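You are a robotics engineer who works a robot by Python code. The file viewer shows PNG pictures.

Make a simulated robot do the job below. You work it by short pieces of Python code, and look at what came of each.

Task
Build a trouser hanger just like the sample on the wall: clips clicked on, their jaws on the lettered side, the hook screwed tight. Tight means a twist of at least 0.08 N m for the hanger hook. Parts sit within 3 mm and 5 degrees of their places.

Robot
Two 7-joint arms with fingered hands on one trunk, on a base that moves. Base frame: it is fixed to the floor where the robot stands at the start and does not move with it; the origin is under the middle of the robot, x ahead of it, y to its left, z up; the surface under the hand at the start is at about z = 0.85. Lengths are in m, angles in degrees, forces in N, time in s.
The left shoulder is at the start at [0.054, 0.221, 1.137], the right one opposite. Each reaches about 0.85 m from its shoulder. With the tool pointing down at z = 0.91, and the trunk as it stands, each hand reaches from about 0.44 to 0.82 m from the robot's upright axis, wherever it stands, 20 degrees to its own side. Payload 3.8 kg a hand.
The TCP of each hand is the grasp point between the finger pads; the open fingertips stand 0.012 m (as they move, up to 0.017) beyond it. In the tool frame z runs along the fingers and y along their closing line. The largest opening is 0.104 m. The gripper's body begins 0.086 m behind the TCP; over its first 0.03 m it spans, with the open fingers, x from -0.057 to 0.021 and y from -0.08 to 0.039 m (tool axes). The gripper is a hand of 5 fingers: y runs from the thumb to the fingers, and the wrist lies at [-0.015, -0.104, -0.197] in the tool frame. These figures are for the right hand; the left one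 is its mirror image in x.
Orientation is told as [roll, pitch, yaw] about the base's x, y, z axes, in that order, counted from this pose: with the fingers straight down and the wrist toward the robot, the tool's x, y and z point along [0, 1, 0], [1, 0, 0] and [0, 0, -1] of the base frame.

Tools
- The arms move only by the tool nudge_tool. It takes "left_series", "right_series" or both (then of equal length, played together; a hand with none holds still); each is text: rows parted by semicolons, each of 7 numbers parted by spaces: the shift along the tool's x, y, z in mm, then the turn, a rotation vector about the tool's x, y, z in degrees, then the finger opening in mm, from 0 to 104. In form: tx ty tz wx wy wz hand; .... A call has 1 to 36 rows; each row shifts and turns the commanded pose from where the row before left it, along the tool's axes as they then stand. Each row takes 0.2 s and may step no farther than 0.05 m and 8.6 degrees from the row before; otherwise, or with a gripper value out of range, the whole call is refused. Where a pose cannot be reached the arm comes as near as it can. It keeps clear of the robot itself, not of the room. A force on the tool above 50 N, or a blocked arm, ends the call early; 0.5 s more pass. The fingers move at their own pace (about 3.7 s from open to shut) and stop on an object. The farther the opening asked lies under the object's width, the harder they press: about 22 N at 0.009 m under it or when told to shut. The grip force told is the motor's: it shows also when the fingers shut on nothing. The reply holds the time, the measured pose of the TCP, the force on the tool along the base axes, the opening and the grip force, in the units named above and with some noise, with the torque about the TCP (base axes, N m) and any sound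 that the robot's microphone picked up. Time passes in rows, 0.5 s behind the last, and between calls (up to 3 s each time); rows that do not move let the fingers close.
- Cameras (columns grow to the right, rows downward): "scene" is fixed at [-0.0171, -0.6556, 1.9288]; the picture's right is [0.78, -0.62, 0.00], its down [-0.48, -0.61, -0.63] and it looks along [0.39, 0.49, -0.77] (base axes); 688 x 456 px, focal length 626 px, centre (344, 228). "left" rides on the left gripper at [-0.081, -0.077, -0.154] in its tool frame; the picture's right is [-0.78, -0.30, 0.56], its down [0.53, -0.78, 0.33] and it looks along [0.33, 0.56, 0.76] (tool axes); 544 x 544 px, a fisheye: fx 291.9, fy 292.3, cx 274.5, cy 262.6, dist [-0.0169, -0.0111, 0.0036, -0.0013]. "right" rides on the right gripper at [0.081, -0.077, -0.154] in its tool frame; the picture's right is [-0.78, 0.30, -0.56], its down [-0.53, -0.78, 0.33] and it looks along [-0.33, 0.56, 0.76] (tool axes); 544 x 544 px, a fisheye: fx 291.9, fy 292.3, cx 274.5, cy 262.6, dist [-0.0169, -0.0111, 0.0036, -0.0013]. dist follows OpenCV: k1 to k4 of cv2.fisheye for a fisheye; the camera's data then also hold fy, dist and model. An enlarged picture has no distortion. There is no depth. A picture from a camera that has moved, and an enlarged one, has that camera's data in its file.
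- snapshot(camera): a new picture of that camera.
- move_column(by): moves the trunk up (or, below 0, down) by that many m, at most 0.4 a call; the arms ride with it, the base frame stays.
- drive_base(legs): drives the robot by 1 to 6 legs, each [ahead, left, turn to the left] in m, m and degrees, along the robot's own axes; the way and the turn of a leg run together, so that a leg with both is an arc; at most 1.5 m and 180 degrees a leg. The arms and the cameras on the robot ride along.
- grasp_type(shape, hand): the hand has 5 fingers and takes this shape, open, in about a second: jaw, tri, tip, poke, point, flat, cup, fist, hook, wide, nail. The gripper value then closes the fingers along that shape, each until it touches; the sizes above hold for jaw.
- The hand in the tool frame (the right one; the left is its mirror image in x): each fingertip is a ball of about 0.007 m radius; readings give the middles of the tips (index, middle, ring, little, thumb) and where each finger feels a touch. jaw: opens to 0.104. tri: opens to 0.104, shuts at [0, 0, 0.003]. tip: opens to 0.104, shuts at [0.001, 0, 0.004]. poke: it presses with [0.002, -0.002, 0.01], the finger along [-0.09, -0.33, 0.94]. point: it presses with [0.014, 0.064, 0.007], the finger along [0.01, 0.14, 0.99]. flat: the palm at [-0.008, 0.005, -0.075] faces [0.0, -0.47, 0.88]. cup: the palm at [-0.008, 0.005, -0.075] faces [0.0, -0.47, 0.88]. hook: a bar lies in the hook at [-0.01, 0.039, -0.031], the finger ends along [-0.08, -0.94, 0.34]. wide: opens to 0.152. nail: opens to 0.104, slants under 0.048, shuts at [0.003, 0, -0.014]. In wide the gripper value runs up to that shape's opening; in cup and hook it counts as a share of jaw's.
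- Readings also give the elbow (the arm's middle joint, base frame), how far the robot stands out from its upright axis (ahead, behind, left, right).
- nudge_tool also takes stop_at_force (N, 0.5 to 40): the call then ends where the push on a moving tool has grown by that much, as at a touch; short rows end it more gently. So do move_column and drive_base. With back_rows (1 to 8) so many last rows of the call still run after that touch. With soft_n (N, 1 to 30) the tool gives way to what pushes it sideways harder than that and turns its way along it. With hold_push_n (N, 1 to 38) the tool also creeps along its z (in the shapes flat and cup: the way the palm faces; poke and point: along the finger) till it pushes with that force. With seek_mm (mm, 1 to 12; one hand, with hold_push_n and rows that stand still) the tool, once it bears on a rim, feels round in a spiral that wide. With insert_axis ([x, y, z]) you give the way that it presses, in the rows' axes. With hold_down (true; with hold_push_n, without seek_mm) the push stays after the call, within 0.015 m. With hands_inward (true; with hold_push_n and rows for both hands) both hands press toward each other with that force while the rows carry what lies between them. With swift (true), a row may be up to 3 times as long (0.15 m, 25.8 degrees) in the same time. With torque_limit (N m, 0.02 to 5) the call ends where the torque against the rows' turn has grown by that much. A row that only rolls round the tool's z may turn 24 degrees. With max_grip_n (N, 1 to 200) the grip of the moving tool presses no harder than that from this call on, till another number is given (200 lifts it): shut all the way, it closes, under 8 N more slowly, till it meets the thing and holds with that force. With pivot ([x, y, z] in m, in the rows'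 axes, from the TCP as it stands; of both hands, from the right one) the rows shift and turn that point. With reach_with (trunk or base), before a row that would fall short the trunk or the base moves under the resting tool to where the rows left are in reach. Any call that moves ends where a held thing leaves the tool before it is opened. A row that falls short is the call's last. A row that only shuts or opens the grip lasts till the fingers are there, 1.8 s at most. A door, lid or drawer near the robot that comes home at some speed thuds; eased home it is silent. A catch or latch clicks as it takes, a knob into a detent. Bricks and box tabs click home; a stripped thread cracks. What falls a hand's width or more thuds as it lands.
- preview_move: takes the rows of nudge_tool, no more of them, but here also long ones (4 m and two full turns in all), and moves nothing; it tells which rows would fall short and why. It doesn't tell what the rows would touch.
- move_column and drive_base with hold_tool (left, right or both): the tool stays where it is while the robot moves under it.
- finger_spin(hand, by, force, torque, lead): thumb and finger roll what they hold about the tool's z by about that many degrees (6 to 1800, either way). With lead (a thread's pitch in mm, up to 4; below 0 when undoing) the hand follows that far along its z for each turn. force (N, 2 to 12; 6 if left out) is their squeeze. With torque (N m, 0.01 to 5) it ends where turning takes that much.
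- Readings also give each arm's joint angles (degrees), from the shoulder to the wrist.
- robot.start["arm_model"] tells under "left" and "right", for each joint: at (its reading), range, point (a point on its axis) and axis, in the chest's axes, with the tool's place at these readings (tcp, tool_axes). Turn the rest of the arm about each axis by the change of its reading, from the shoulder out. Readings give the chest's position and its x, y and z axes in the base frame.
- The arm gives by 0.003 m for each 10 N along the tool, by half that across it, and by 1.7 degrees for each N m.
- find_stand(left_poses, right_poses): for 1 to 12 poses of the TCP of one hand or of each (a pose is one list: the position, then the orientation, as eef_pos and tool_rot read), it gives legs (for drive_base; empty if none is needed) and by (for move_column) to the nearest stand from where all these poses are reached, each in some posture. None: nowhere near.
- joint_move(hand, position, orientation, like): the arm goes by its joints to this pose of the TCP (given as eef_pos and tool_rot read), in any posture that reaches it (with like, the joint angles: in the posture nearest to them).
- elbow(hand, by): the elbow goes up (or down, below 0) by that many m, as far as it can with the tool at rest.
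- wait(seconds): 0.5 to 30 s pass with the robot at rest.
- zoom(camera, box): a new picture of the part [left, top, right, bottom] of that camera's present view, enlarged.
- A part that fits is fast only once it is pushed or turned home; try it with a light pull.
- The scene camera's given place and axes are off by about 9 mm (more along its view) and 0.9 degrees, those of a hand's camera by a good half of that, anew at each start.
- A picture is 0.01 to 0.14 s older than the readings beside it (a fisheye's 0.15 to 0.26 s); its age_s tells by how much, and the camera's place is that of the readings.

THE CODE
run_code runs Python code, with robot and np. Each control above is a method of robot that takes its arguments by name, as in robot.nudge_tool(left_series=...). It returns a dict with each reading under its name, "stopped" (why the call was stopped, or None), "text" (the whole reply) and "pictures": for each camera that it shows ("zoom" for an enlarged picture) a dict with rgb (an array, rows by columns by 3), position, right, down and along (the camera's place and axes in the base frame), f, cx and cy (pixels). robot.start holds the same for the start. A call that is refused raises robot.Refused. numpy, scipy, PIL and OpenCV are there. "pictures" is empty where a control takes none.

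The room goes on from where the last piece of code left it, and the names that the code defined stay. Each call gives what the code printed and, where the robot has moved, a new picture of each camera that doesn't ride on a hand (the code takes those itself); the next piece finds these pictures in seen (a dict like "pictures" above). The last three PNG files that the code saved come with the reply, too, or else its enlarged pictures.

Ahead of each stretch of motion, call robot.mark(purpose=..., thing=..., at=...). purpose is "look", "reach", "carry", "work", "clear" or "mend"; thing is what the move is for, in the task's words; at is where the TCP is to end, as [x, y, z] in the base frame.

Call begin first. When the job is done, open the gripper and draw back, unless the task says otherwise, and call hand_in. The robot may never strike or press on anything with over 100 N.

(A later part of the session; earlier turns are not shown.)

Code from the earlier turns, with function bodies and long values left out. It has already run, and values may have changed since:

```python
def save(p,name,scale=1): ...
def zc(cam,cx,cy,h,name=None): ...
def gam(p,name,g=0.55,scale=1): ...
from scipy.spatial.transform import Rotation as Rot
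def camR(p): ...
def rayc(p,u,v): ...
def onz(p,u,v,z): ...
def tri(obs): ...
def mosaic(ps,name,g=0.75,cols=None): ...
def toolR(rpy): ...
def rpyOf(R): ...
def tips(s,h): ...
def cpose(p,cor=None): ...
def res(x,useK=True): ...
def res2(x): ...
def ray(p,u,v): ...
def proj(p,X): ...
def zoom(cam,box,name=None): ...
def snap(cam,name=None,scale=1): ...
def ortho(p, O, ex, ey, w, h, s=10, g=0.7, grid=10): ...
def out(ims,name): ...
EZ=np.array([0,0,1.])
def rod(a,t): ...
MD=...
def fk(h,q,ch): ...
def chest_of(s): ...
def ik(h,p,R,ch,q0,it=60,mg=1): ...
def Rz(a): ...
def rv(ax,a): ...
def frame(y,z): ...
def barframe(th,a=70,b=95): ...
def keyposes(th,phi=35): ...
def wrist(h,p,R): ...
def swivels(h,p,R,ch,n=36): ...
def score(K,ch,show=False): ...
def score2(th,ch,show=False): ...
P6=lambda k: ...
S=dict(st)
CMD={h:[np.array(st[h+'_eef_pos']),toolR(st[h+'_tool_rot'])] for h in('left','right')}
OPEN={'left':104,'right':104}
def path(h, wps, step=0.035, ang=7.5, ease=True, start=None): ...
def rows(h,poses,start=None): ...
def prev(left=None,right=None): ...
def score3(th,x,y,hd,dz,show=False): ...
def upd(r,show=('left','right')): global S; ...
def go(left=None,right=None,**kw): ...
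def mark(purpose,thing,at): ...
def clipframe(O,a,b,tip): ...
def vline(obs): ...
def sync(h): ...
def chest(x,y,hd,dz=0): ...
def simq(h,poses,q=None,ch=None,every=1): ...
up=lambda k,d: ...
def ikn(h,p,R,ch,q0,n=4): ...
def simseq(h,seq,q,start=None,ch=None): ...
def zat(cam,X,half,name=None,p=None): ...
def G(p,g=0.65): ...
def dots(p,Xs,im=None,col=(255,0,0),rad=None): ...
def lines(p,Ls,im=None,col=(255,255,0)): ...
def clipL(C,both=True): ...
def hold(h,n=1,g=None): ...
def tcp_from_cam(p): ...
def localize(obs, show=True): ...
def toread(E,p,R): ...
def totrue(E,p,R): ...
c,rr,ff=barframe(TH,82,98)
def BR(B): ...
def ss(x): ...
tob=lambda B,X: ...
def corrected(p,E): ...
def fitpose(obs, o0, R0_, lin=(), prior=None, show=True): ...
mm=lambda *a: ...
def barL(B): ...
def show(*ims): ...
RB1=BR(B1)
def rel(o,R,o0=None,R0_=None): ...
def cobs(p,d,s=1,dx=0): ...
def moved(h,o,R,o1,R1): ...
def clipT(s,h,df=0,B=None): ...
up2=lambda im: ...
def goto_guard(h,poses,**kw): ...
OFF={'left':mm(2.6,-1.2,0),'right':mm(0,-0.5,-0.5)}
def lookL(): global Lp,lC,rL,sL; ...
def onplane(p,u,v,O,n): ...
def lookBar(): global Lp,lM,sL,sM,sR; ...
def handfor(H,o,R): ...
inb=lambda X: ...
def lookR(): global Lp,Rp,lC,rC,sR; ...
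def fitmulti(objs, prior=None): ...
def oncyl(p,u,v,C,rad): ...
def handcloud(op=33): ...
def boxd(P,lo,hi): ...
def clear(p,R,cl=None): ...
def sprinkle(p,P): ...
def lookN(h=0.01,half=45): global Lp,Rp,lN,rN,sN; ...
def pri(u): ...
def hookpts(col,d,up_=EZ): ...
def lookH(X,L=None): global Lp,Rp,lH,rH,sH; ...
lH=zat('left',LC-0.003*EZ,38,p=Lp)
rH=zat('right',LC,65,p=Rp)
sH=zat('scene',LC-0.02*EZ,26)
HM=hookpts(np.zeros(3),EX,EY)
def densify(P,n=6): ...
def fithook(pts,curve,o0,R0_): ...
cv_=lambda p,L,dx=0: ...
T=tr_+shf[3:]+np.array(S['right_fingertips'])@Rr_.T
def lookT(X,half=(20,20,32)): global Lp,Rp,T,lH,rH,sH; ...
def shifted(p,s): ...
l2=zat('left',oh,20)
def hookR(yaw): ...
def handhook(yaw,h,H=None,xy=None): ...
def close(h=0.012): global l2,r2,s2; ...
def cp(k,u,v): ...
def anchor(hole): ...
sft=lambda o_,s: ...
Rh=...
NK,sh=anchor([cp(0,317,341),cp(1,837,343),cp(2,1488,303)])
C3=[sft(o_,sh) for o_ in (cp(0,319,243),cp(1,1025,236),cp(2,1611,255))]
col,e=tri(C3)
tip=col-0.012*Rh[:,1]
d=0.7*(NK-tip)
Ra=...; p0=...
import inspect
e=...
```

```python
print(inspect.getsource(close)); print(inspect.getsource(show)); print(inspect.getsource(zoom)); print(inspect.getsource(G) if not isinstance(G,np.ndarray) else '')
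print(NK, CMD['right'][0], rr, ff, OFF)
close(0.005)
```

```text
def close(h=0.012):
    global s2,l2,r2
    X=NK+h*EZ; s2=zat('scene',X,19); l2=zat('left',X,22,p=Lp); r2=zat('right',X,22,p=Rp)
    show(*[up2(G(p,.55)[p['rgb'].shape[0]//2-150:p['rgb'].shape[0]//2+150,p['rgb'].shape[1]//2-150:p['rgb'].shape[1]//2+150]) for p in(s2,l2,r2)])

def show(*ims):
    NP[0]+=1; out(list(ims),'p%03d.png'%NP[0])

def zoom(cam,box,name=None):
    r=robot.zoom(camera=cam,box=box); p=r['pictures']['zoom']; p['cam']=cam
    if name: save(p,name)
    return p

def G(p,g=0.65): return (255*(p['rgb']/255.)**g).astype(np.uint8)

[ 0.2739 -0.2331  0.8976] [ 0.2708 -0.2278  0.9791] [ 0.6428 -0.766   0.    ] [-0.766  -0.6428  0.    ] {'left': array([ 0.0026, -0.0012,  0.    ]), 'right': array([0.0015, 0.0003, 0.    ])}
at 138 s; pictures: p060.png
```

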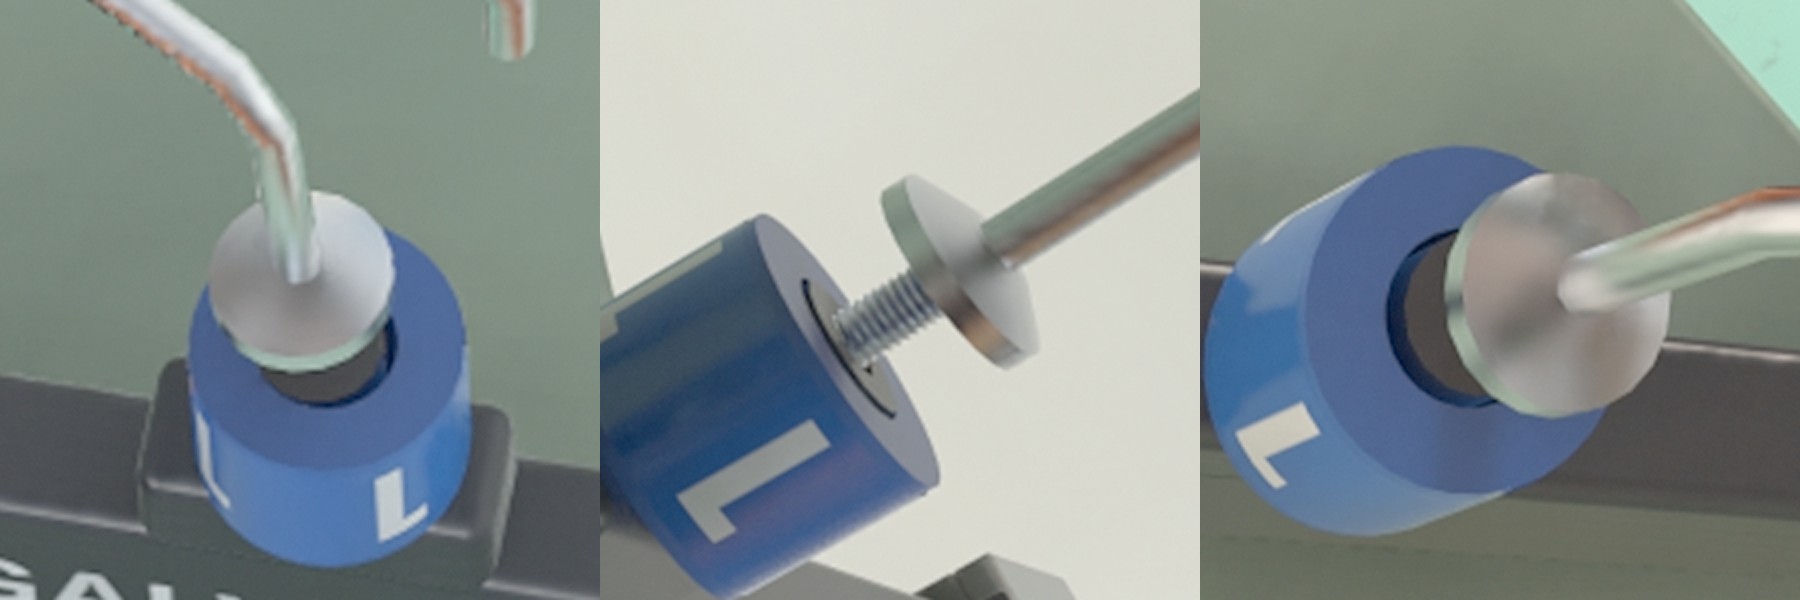

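```python
lookT(NK+0.045*EZ,(40,70,62)); show(sH['rgb'],lH['rgb'],rH['rgb'])
```

```text
cam tcp - cmd [ 1.3964  0.9699 -0.3364]
at 138 s; pictures: p061.png
```

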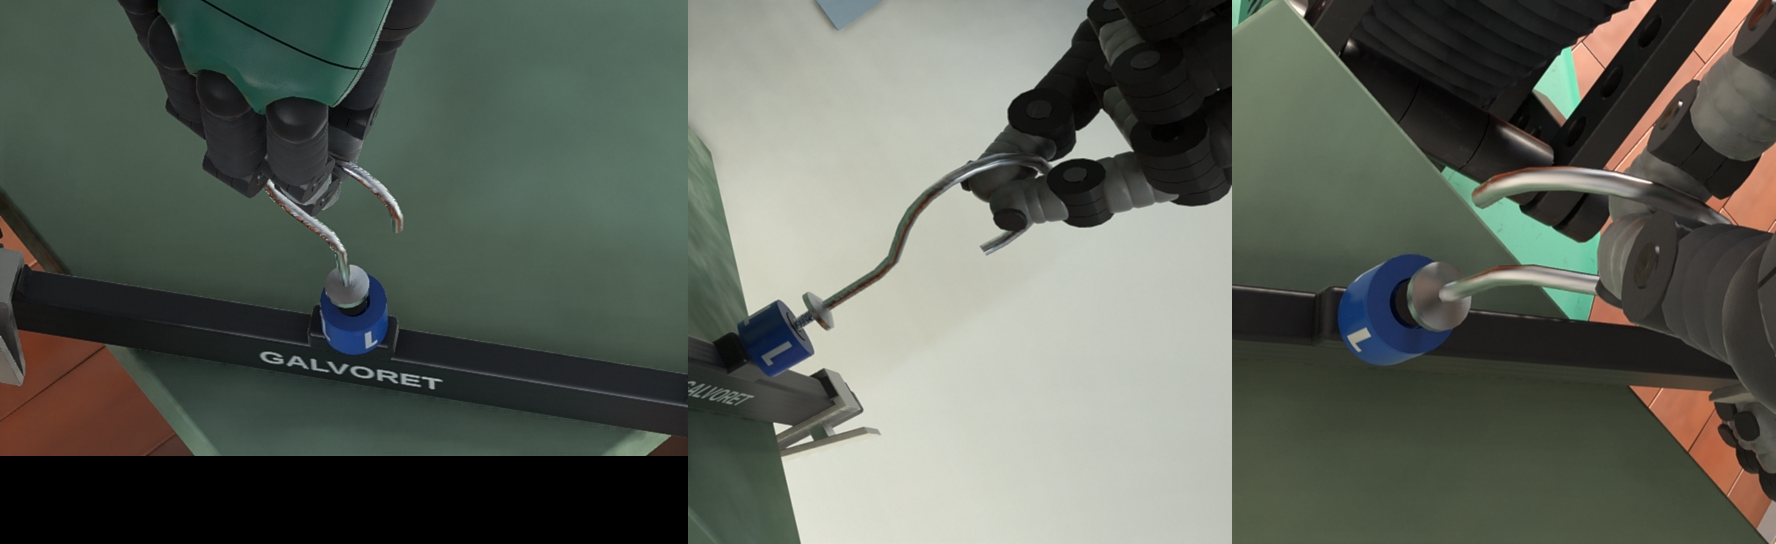

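```python
p0,R0_=CMD['right']
p1=p0+np.array([0.0029,-0.0051,-0.002])
mark('carry','hook',p1)
ps=[(p0+(p1-p0)*t,R0_,0) for t in (0.25,0.5,0.75,1,1,1)]
r=goto_guard('right',ps,stop_at_force=4)
lookT(NK+0.045*EZ,(40,70,62)); show(sH['rgb'],lH['rgb'],rH['rgb']); close(0.005)
```

```text
t 139.6 stopped: None {'left_mean force': [0.33, -0.09, 0.85], 'left_touch': [[-0.0074, 0.0147, 0.004], [0.0116, 0.0151, 0.0039], None, None, [-0.0013, -0.0157, 0.0031]], 'right_mean force': [0.27, -0.34, -0.32], "right joints allow a turn about the tool's z of": [260.0, -70.0], 'stops so far': 3}
  right [ 0.2736 -0.2319  0.9757] [-0.5, -3.0, -160.2] off cmd mm [-0.1  1.  -1.4] deg [ 0.2 -0.1 -0.1]
    F [-0.9, -0.6, 0.2] M [0.03, 0.01, -0.03] gap 0.0 grip 3.9 q [81.3, 33.9, -89.7, 89.1, 115.4, -104.4, -118.9]
cam tcp - cmd [ 1.1817  0.638  -0.233 ]
at 140 s; pictures: scene, p062.png, p063.png
```

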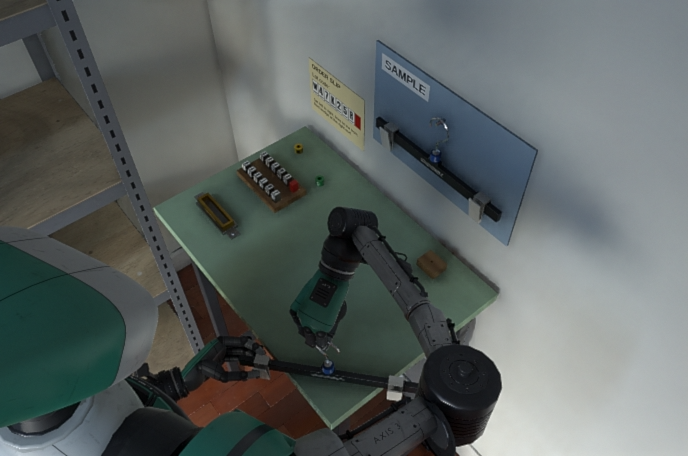

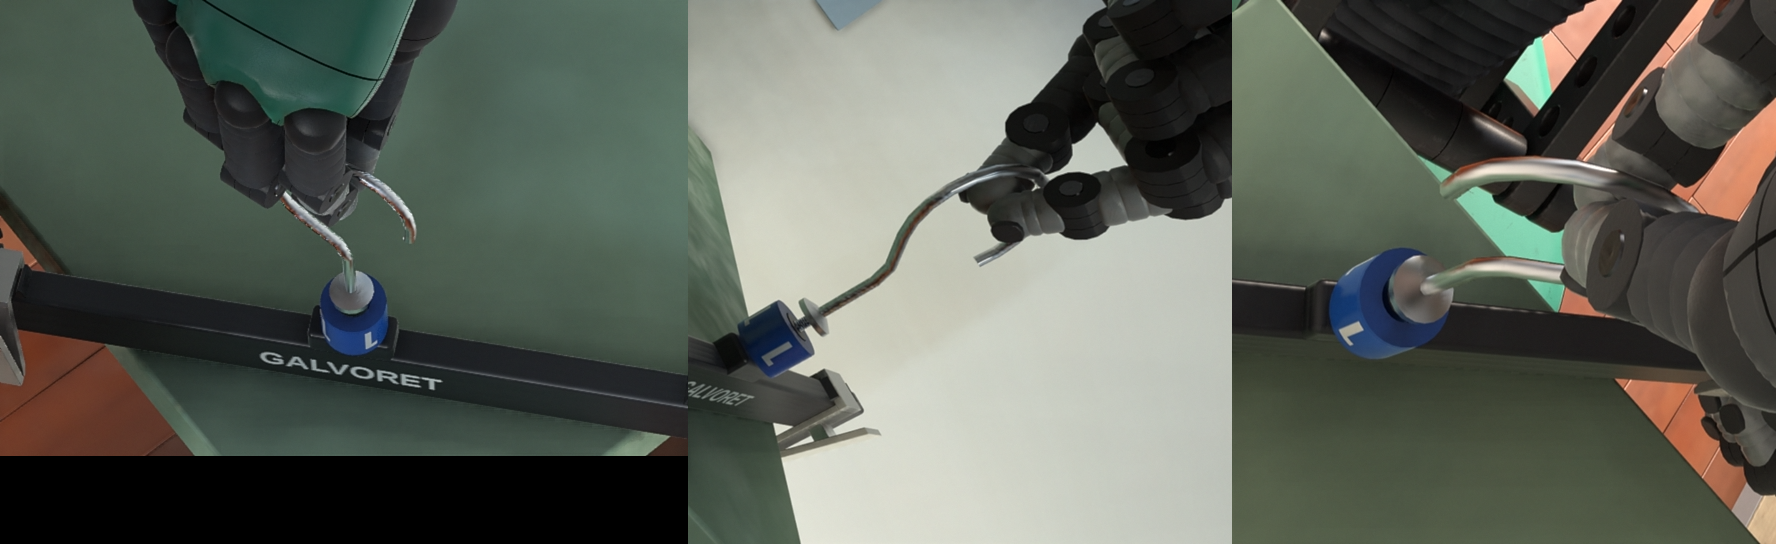

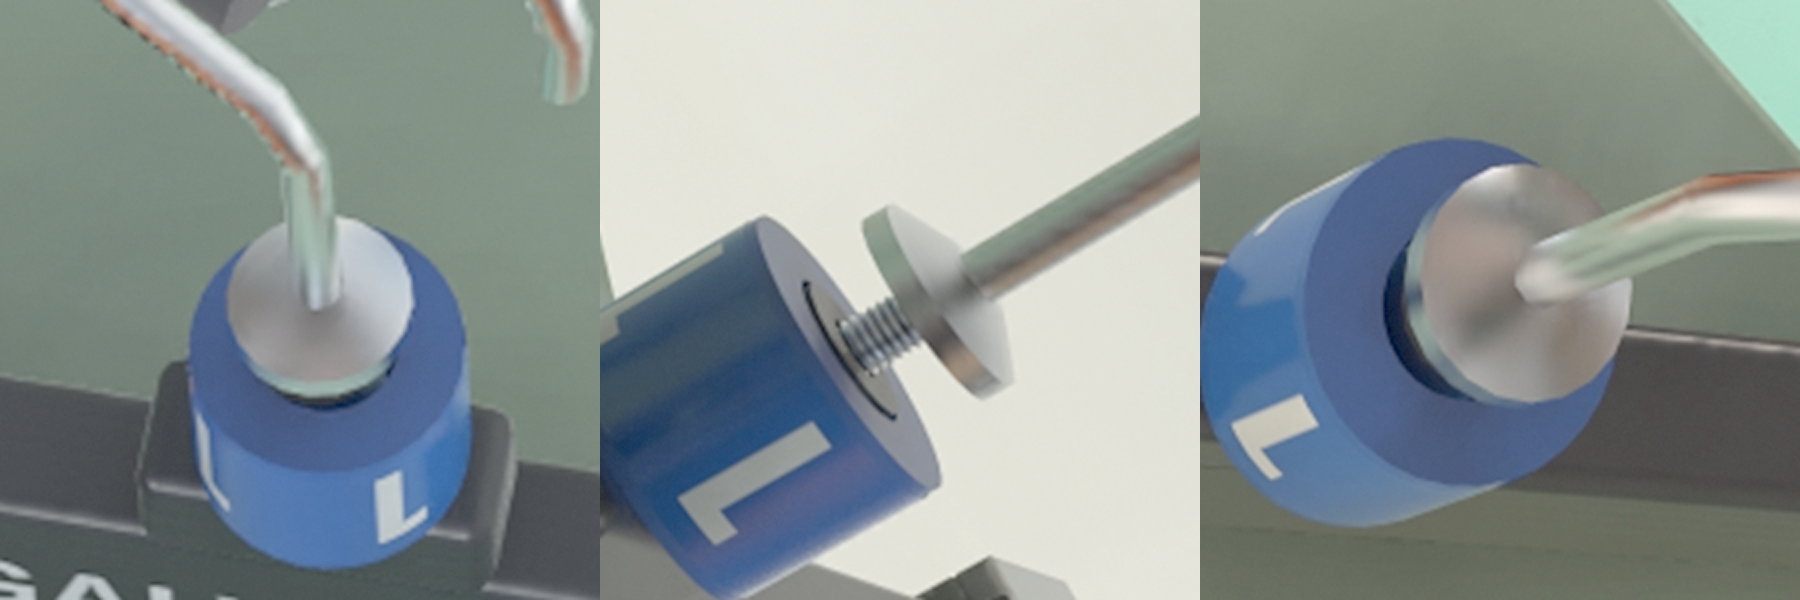

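```python
p0,R0_=CMD['right']
p1=p0+np.array([0.0002,-0.0003,-0.004])
mark('carry','hook',p1)
ps=[(p0+(p1-p0)*t,R0_,0) for t in (0.5,1,1,1)]
r=goto_guard('right',ps,stop_at_force=4)
lookT(NK+0.045*EZ,(40,70,62)); show(sH['rgb'],lH['rgb'],rH['rgb']); close(0.005)
```

```text
t 140.7 stopped: None {'left_mean force': [0.18, -0.3, 0.95], 'left_touch': [[-0.0048, 0.015, 0.0048], [0.0102, 0.0153, 0.0033], None, None, [-0.002, -0.015, 0.0026]], 'right_mean force': [0.23, -0.14, -0.38], "right joints allow a turn about the tool's z of": [260.0, -70.0], 'stops so far': 3}
  right [ 0.2744 -0.2316  0.9722] [-0.5, -3.0, -160.2] off cmd mm [ 0.5  1.6 -0.9] deg [ 0.2 -0.1 -0.1]
    F [0.9, -0.4, -0.5] M [-0.01, 0.01, -0.02] gap 0.0 grip 4.1 q [80.9, 33.8, -89.8, 88.7, 115.0, -104.2, -119.4]
cam tcp - cmd [ 0.9135  1.4138 -1.4621]
at 141 s; pictures: scene, p064.png, p065.png
```

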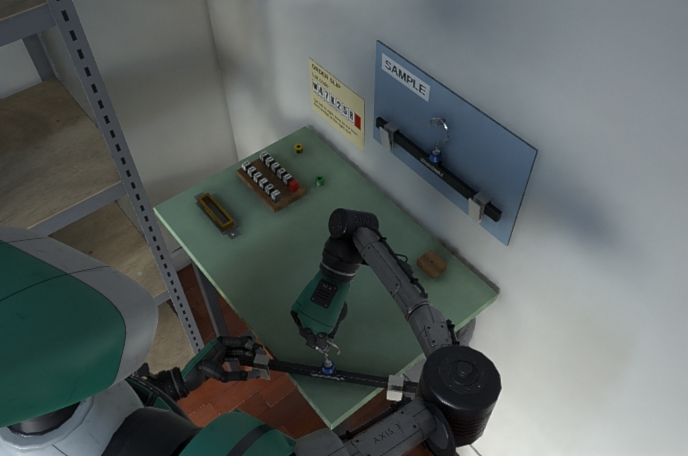

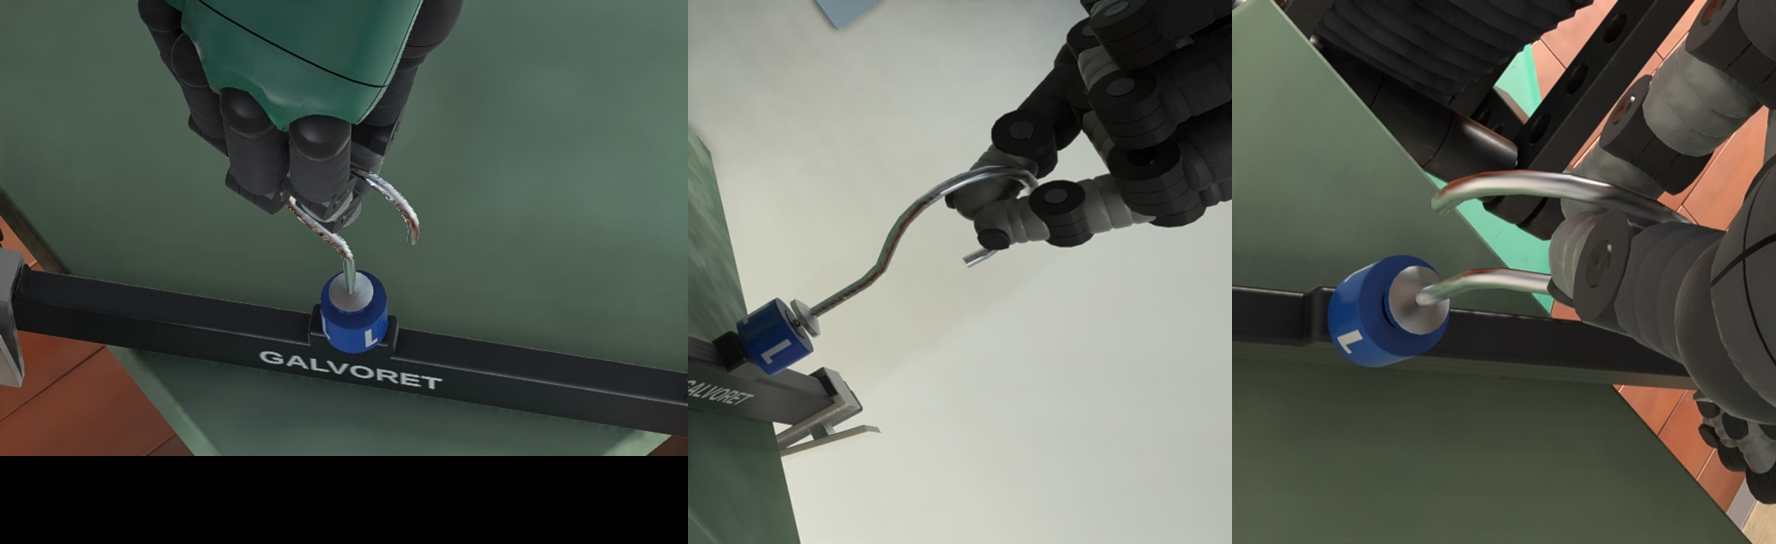

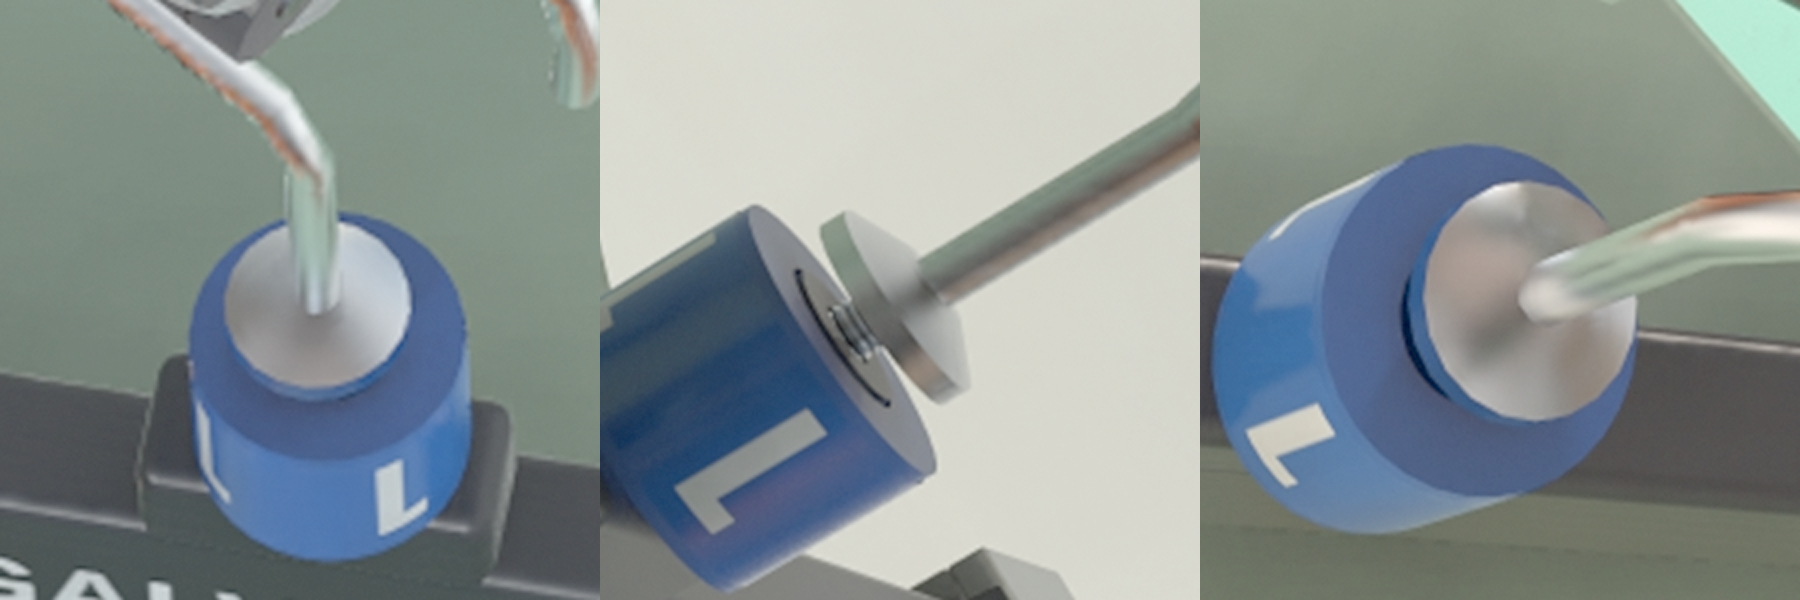

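```python
def planeN(a,b):
    o,d1=ray(*a); _,d2=ray(*b); n=np.cross(d1,d2); return o,n/np.linalg.norm(n)
try:
    a=cp(1,932,280); print(a[1:])
except Exception as e: print(e)
print(T, S['right_fingertips'])
```

```text
(287.75, 261.75)
[[ 0.2705 -0.2359  0.9681]
 [ 0.2776 -0.2205  1.0268]
 [ 0.2751 -0.2059  1.0344]
 [ 0.2721 -0.1946  1.0397]
 [ 0.2794 -0.2307  0.9686]] [[0.0025, 0.0052, 0.0038], [-0.01, -0.0035, -0.0553], [-0.0247, -0.0056, -0.063], [-0.0363, -0.0063, -0.0682], [0.0006, -0.0049, 0.0028]]
at 141 s; pictures: none, as the robot has not moved
```

```python
o,n=planeN(cp(1,932,280),cp(1,1199,126)); print('left plane n',n, 'n.ff',n@ff,'n.rr',n@rr,'tilt',np.degrees(np.arcsin(n[2])))
o2,n2=planeN(cp(0,321,300),cp(0,309,180)); print('scene plane n',n2,n2@ff,n2@rr,np.degrees(np.arcsin(n2[2])))
# collar top centre
C=[cp(0,317,304),cp(1,907,301),cp(2,1530,301)]
for c_ in C:
    o_,d_=ray(*c_); X=NK+0.005*EZ; e=o_+d_*((X-o_)@d_)-X; print(c_[0]['cam'],(e*1000).round(1), round(e@rr*1000,1), round(e@ff*1000,1))
print(onz(*C[0],0.9026),onz(*C[2],0.9026))
AX=np.array([0.2748,-0.2326,0])
def spin(yaw,z,off=(0.0015,0,0)):
    R=toolR([0,0,yaw]); return AX+z*EZ-R@np.array(off),R
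seq=[spin(y,0.973)+(22,) for y in (170,140,110,80,50,20,-10,-40,-60)]
simseq('right',seq,np.array(S['right_joint angles']))
prev(right=seq)
print(MD['right']['rg'])
```

```text
left plane n [-0.5449 -0.8385  0.0049] n.ff 0.9563835181216715 n.rr 0.29207314071297785 tilt 0.279794298348139
scene plane n [ 0.8416 -0.5399  0.0163] -0.2976484804954744 0.9545358850288106 0.9356068362355814
scene [0.4 0.2 0.2] 0.1 -0.5
left [-0.5 -1.   1. ] 0.5 1.0
right [-0.2  0.8  0.3] -0.7 -0.3
[ 0.2743 -0.2327  0.9026] [ 0.2736 -0.2322  0.9026]
0 [ 78.  44. -86.  97. 116. -89. -96.] maxerr 0.2 elbow [ 0.272 -0.544  1.204] wrist [ 0.381 -0.234  1.17 ]
1 [ 68.  54. -76. 107. 110. -75. -71.] maxerr 0.2 elbow [ 0.247 -0.594  1.184] wrist [ 0.366 -0.287  1.17 ]
2 [ 59.  62. -68. 119.  96. -60. -40.] maxerr 0.0 elbow [ 0.219 -0.636  1.179] wrist [ 0.326 -0.325  1.17 ]
3 [ 53.  68. -65. 130.  70. -53.   2.] maxerr 0.0 elbow [ 0.199 -0.659  1.181] wrist [ 0.273 -0.338  1.17 ]
4 [ 47.  65. -63. 138.  42. -66.  46.] maxerr 0.0 elbow [ 0.198 -0.652  1.162] wrist [ 0.22  -0.323  1.17 ]
5 [ 50.  54. -68. 139.  27. -91.  78.] maxerr 0.0 elbow [ 0.218 -0.609  1.135] wrist [ 0.182 -0.284  1.17 ]
6 [  68.   44.  -86.  133.   35. -110.  114.] maxerr 0.2 elbow [ 0.261 -0.547  1.165] wrist [ 0.169 -0.231  1.17 ]
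7 [  95.   31. -108.  122.   67. -108.  154.] maxerr 0.2 elbow [ 0.288 -0.477  1.26 ] wrist [ 0.184 -0.178  1.17 ]
8 [ 107.   23. -119.  114.   87. -100.  171.] maxerr 0.2 elbow [ 0.283 -0.438  1.313] wrist [ 0.208 -0.15   1.17 ]
every row is in reach
right fingertips at the last pose, as now bent (base frame): [[0.278, -0.236, 0.969], [0.264, -0.234, 1.028], [0.249, -0.24, 1.036], [0.24, -0.245, 1.041], [0.271, -0.228, 0.97]]
[[ -66.  170.]
 [ -23.  147.]
 [-147.  147.]
 [   2.  144.]
 [-164.  164.]
 [-115.  115.]
 [-172.  172.]]
at 141 s; pictures: scene
```

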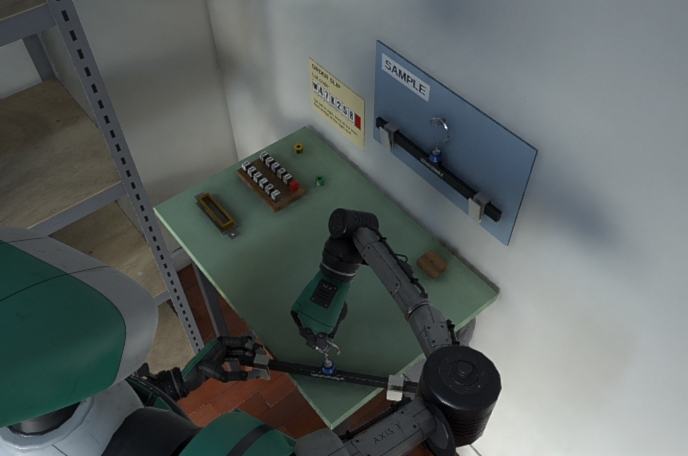

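```python
AX=np.array([0.2742,-0.2334,0])   # in commanded coordinates (readings lie ~1 mm toward +y)
PIV=np.array([0.0015,0,0])
def turnrows(y0,y1,z,g,rate=12):
    n=int(np.ceil(abs(y1-y0)/rate)); return [spin(y,z)+(g,) for y in np.linspace(y0,y1,n+1)[1:]]
def rowsP(poses):
    p,R=CMD['right']; o=[]
    for p1,R1,g in poses:
        d=R.T@((p1+R1@PIV)-(p+R@PIV))*1000; w=np.degrees(Rot.from_matrix(R.T@R1).as_rotvec())
        o.append(' '.join('%.3f'%(v if abs(v)>5e-4 else 0) for v in np.r_[d,w])+' %.1f'%g); p,R=p1,R1
    return '; '.join(o)
def goP(poses,**kw):
    r=robot.nudge_tool(right_series=rowsP(poses),pivot=[float(v) for v in PIV],**kw)
    CMD['right']=[poses[-1][0].copy(),poses[-1][1].copy()]; OPEN['right']=poses[-1][2]
    return upd(r)
ps=path('right',[spin(165,0.976)+(22,)],ang=8,ease=False)+turnrows(165,15,0.976,22)+turnrows(15,10,0.976,22)
ps+= [ps[-1]]*2
print(rowsP(ps))
mark('work','hook',ps[-1][0])
r=goP(ps,torque_limit=0.12)
lookT(NK+0.045*EZ,(40,70,62)); show(sH['rgb'],lH['rgb'],rH['rgb']); close(0.005); print(S['right_fingertips'])
```

```text
-0.193 -0.004 -0.581 0.629 -0.132 6.973 22.0; -0.216 0.013 -0.579 0.629 -0.132 6.973 22.0; -0.237 0.033 -0.576 0.629 -0.132 6.973 22.0; -0.255 0.056 -0.574 0.629 -0.132 6.973 22.0; -0.270 0.080 -0.572 0.629 -0.132 6.973 22.0; 0.000 0.000 0.000 0.000 0.000 11.538 22.0; 0.000 0.000 0.000 0.000 0.000 11.538 22.0; 0.000 0.000 0.000 0.000 0.000 11.538 22.0; 0.000 0.000 0.000 0.000 0.000 11.538 22.0; 0.000 0.000 0.000 0.000 0.000 11.538 22.0; 0.000 0.000 0.000 0.000 0.000 11.538 22.0; 0.000 0.000 0.000 0.000 0.000 11.538 22.0; 0.000 0.000 0.000 0.000 0.000 11.538 22.0; 0.000 0.000 0.000 0.000 0.000 11.538 22.0; 0.000 0.000 0.000 0.000 0.000 11.538 22.0; 0.000 0.000 0.000 0.000 0.000 11.538 22.0; 0.000 0.000 0.000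 0.000 0.000 11.538 22.0; 0.000 0.000 0.000 0.000 0.000 11.538 22.0; 0.000 0.000 0.000 0.000 0.000 5.000 22.0; 0.000 0.000 0.000 0.000 0.000 0.000 22.0; 0.000 0.000 0.000 0.000 0.000 0.000 22.0
t 145.4 stopped: None {'left_mean force': [0.52, -0.15, 1.75], 'left_touch': [[-0.0061, 0.0155, 0.0044], [0.01, 0.015, 0.0039], None, None, [-0.0009, -0.0148, 0.0023]], 'right_mean force': [-0.1, -0.45, 0.07], 'right_touch': [None, None, None, None, [0.0068, -0.0154, -0.0008]], "right joints allow a turn about the tool's z of": [70.0, -260.0], 'stops so far': 3}
  left [ 0.1821 -0.1369  0.8676] [-89.0, -1.4, 40.0] off cmd mm [ 1.2 -2.1 -3.6] deg [0.2 0.2 0.2]
    F [0.3, 0.1, 1.0] M [0.0, -0.03, 0.0] gap 0.0211 grip 20.7 q [-33.2, 1.3, -10.0, 103.3, 124.0, -32.9, -45.8]
  right [ 0.2764 -0.2331  0.9754] [-0.1, 0.2, 10.2] off cmd mm [ 1.9  1.8 -0.6] deg [-0.1  0.2  0.2]
    F [-0.8, -0.2, 0.2] M [0.01, -0.01, 0.0] gap 0.0216 grip 0.8 q [72.1, 52.4, -89.1, 137.6, 33.9, -93.9, 96.9]
cam tcp - cmd [ 2.2792  2.2103 -0.9476]
[[0.0006, 0.0159, 0.0025], [-0.0088, -0.0027, -0.0506], [-0.0251, -0.0074, -0.0588], [-0.0373, -0.008, -0.065], [0.0001, -0.017, 0.0034]]
at 145 s; pictures: scene, p066.png, p067.png
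```

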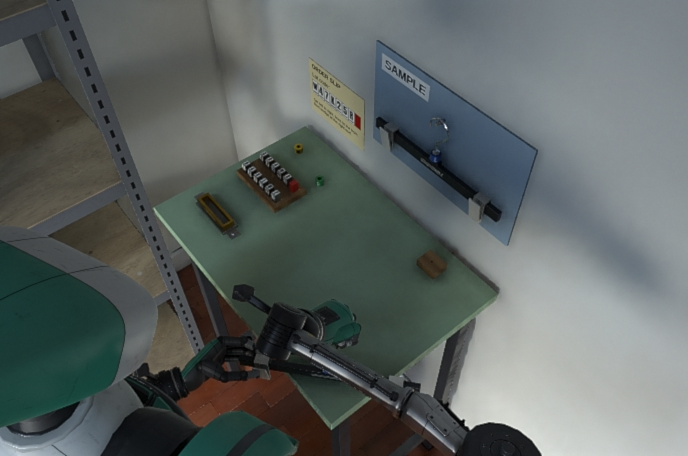

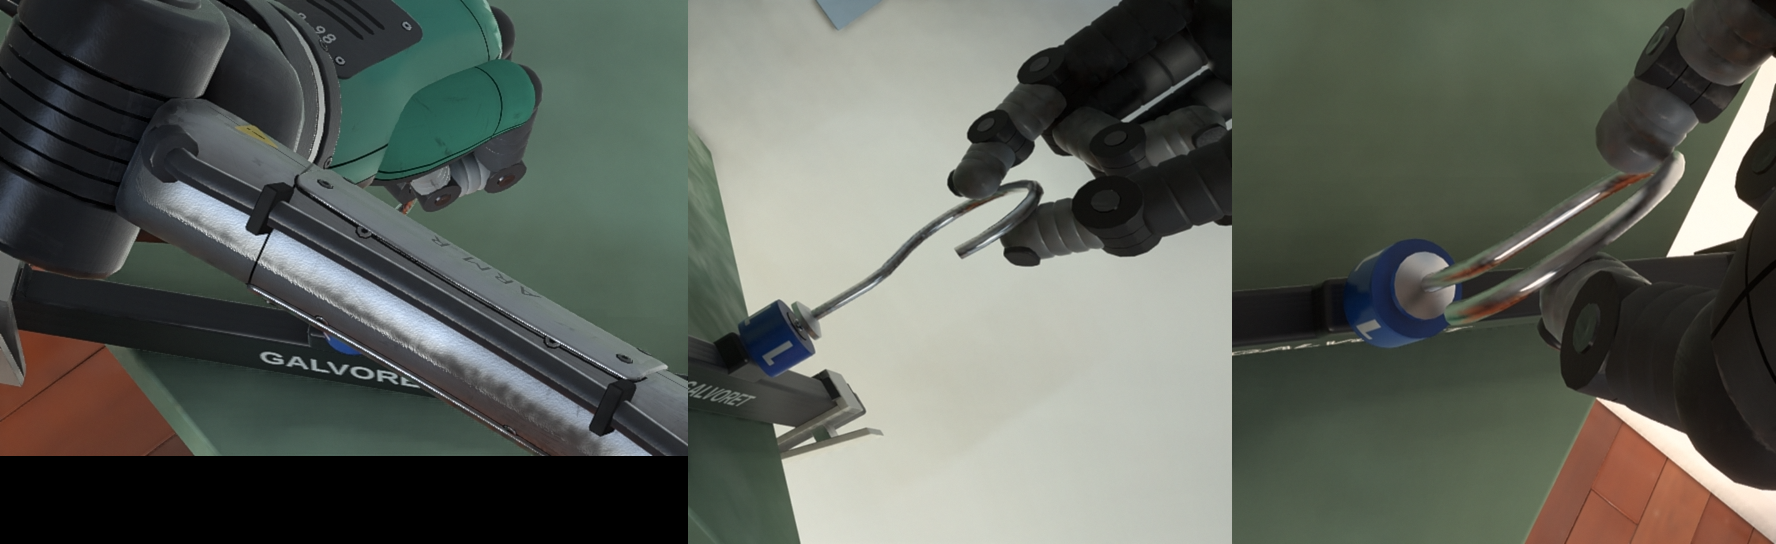

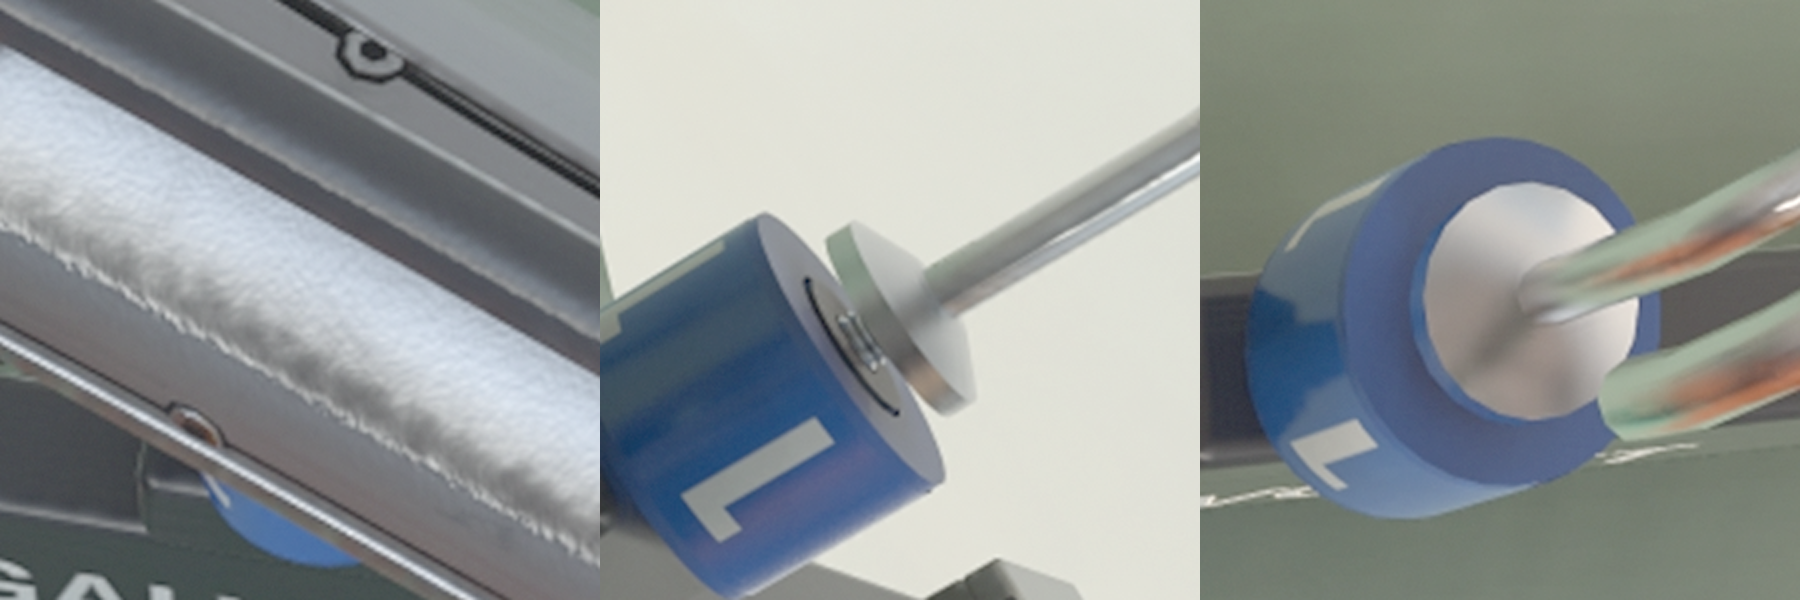

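```python
print('collar by right cam',onz(*cp(2,1531,300),0.9021))
E=onz(rH,1453-1232,319,0.9021+0.0489); print('free end',E, tri([(rH,1453-1232,319),(lH,961-688,253)]))
c0=onz(*cp(2,1531,300),0.9021); d=E-c0; print('free end azimuth',np.degrees(np.arctan2(d[1],d[0])),np.hypot(d[0],d[1]))
for k in (0,4):
    d=T[k]-c0; print(k,np.degrees(np.arctan2(d[1],d[0])),np.hypot(d[0],d[1]),T[k][2])
import cv2
def gapview():
    p=zat('left',NK+0.002*EZ,12); im=G(p,.6); H,W=im.shape[:2]
    M=cv2.getRotationMatrix2D((W/2,H/2),60.5,1.0); return cv2.warpAffine(im,M,(W,H),flags=cv2.INTER_CUBIC),p
g1,pg=gapview(); print(g1.shape,pg['f'],np.linalg.norm(NK-pg['position']),'px/mm',pg['f']/np.linalg.norm(NK-pg['position'])/1000)
show(g1)
```

```text
collar by right cam [ 0.2744 -0.2335  0.9021]
free end [ 0.2534 -0.2263  0.951 ] (array([ 0.2519, -0.2258,  0.9541]), [np.float64(0.5), np.float64(0.5)])
free end azimuth 161.2737419236828 0.022212681558434078
0 13.233588346948162 0.018316825217039718 0.9725174030992344
4 -171.7594950420635 0.014619737916178821 0.9716896349428273
(544, 544, 3) 2029.4 0.3019400390848298 px/mm 6.721202017960399
at 145 s; pictures: p068.png
```

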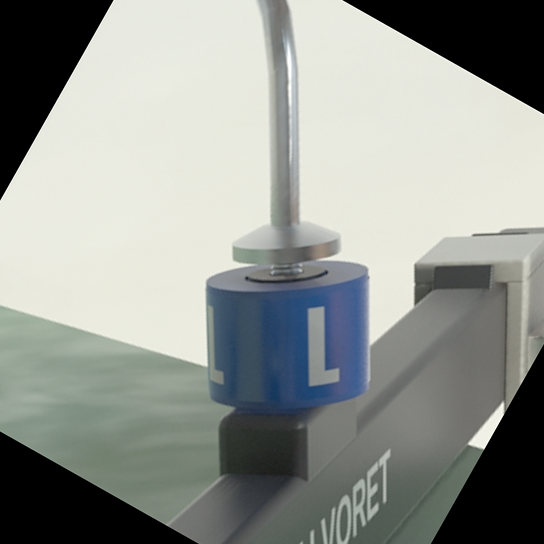

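```python
from PIL import Image
def neckcrop(fn,c,ang):
    im=np.array(Image.open(fn).convert('RGB'))[:,600:1200]
    M=cv2.getRotationMatrix2D((c[0]-600,c[1]),ang,1.7); M[:,2]+=np.array([300,300])-np.array([c[0]-600,c[1]])
    return cv2.warpAffine(im,M,(600,600),flags=cv2.INTER_CUBIC)
a=neckcrop('p065.png',(843,337.5),59.5); b=neckcrop('p067.png',(852.5,346.5),60.2)
def edges(im,x0=270,x1=330):
    pr=im[:,x0:x1].astype(float).mean(1); g=np.linalg.norm(np.gradient(pr,axis=0),axis=1); o=[]
    for i in range(3,len(g)-3):
        if g[i]==g[i-3:i+4].max() and g[i]>3: o.append((round(i+0.5*(g[i-1]-g[i+1])/(g[i-1]-2*g[i]+g[i+1]),1),int(g[i])))
    return [(float(u),v) for u,v in o]
for im in(a,b):
    for x in(170,430): print(x,edges(im,x-4,x+4))
print(l2['f']/np.linalg.norm(NK-l2['position'])/1000*2*1.7)
show(a,b)
```

```text
170 [(150.9, 4), (202.3, 13), (252.8, 20), (269.7, 21), (306.3, 14), (318.2, 13), (353.7, 16)]
430 [(133.3, 4), (184.9, 9), (235.9, 20), (253.1, 20), (287.7, 13), (300.7, 13), (337.4, 9), (406.7, 5)]
170 [(159.0, 5), (211.3, 13), (261.4, 21), (270.6, 22), (306.2, 13), (319.9, 15), (356.5, 16)]
430 [(140.9, 4), (191.7, 11), (242.7, 23), (252.2, 21), (286.8, 12), (301.3, 13), (337.5, 9), (407.1, 4)]
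22.852086861065356
at 145 s; pictures: p069.png
```

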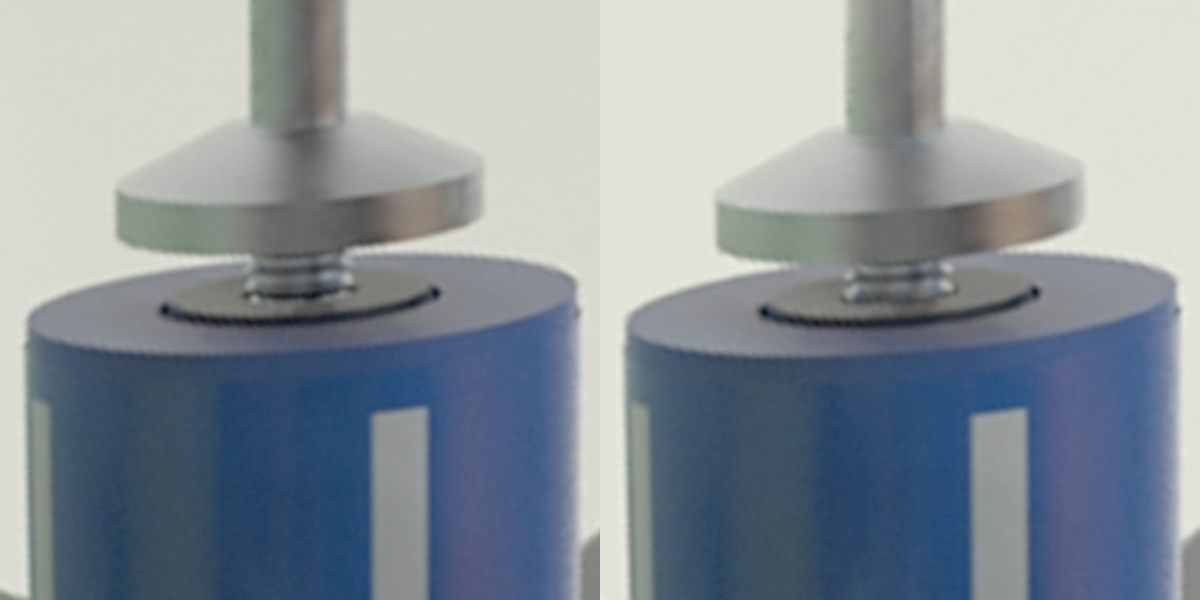

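```python
AX=np.array([0.2728,-0.2347,0])
def idxoff(g): return np.array([0.0006,0.0159+(g-22)/2000,0])
def crank(a0,a1,y0,y1,z0,z1,step=18,r=0.017,g0=46,g=46):
    n=int(np.ceil(abs(a1-a0)/step)); o=[]
    for k in range(1,n+1):
        t=k/n; a=np.radians(a0+(a1-a0)*t); R=toolR([0,0,y0+(y1-y0)*t]); gk=min(g,g0+5*k)
        o.append((AX+r*np.array([np.cos(a),np.sin(a),0])+(z0+(z1-z0)*t)*EZ-R@idxoff(gk),R,gk))
    return o
ps=crank(13,13-360,10,55,0.9755,0.974,g0=22); ps+=[ps[-1]]*3
print(rows('right',ps)[:400])
mark('work','hook',ps[-1][0])
r=goto_guard('right',ps,stop_at_force=3)
print(S['left_contact_force'],S['left_moment'],S['right_fingertips'])
def look3():
    lookT(NK+0.045*EZ,(40,70,62)); show(sH['rgb'],lH['rgb'],rH['rgb']); close(0.005)
look3()
```

```text
-5.259 -3.546 0.575 0.000 0.000 -2.250 27.0; -5.590 -4.813 0.075 0.000 0.000 -2.250 32.0; -4.579 -6.317 0.075 0.000 0.000 -2.250 37.0; -3.116 -7.343 0.075 0.000 0.000 -2.250 42.0; -1.373 -7.266 0.075 0.000 0.000 -2.250 46.0; 0.482 -5.034 0.075 0.000 0.000 -2.250 46.0; 2.143 -4.175 0.075 0.000 0.000 -2.250 46.0; 3.403 -2.793 0.075 0.000 0.000 -2.250 46.0; 4.108 -1.061 0.075 0.000 0.000 -2.250 46.0;
t 147.0 stopped: None {'left_touch': [[-0.0056, 0.0148, 0.004], [0.0109, 0.0154, 0.0041], None, None, [0.0001, -0.0148, 0.0033]], 'right_touch': [[-0.0011, 0.0255, 0.0054], None, None, None, None], 'right hand out of reach, approached as far as the arm can': 'row 4 (row 4: joint 4 at its end (1 is at the shoulder); short by 0.004 m and 1.0 degrees)', "right joints allow a turn about the tool's z of": [80.0, 0.0], 'stops so far': 3}
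  right [ 0.2606 -0.2551  0.9753] [0.0, -0.1, 18.2] off cmd mm [-13.3  -1.    1.3] deg [  0.1  -0.1 -36.8]
    F [0.7, 0.2, 0.4] M [0.0, 0.01, 0.03] gap 0.046 grip 0.0 q [71.3, 60.7, -90.4, 144.0, 31.6, -86.9, 90.3]
[0.3, -0.6, 2.7] [0.01, -0.08, -0.07] [[-0.0005, 0.0326, 0.0041], [-0.0079, -0.0047, -0.0469], [-0.0251, -0.007, -0.0554], [-0.0364, -0.008, -0.0623], [-0.0004, -0.029, 0.0038]]
cam tcp - cmd [-13.6682  -0.6822   1.6665]
at 148 s; pictures: scene, p070.png, p071.png
```

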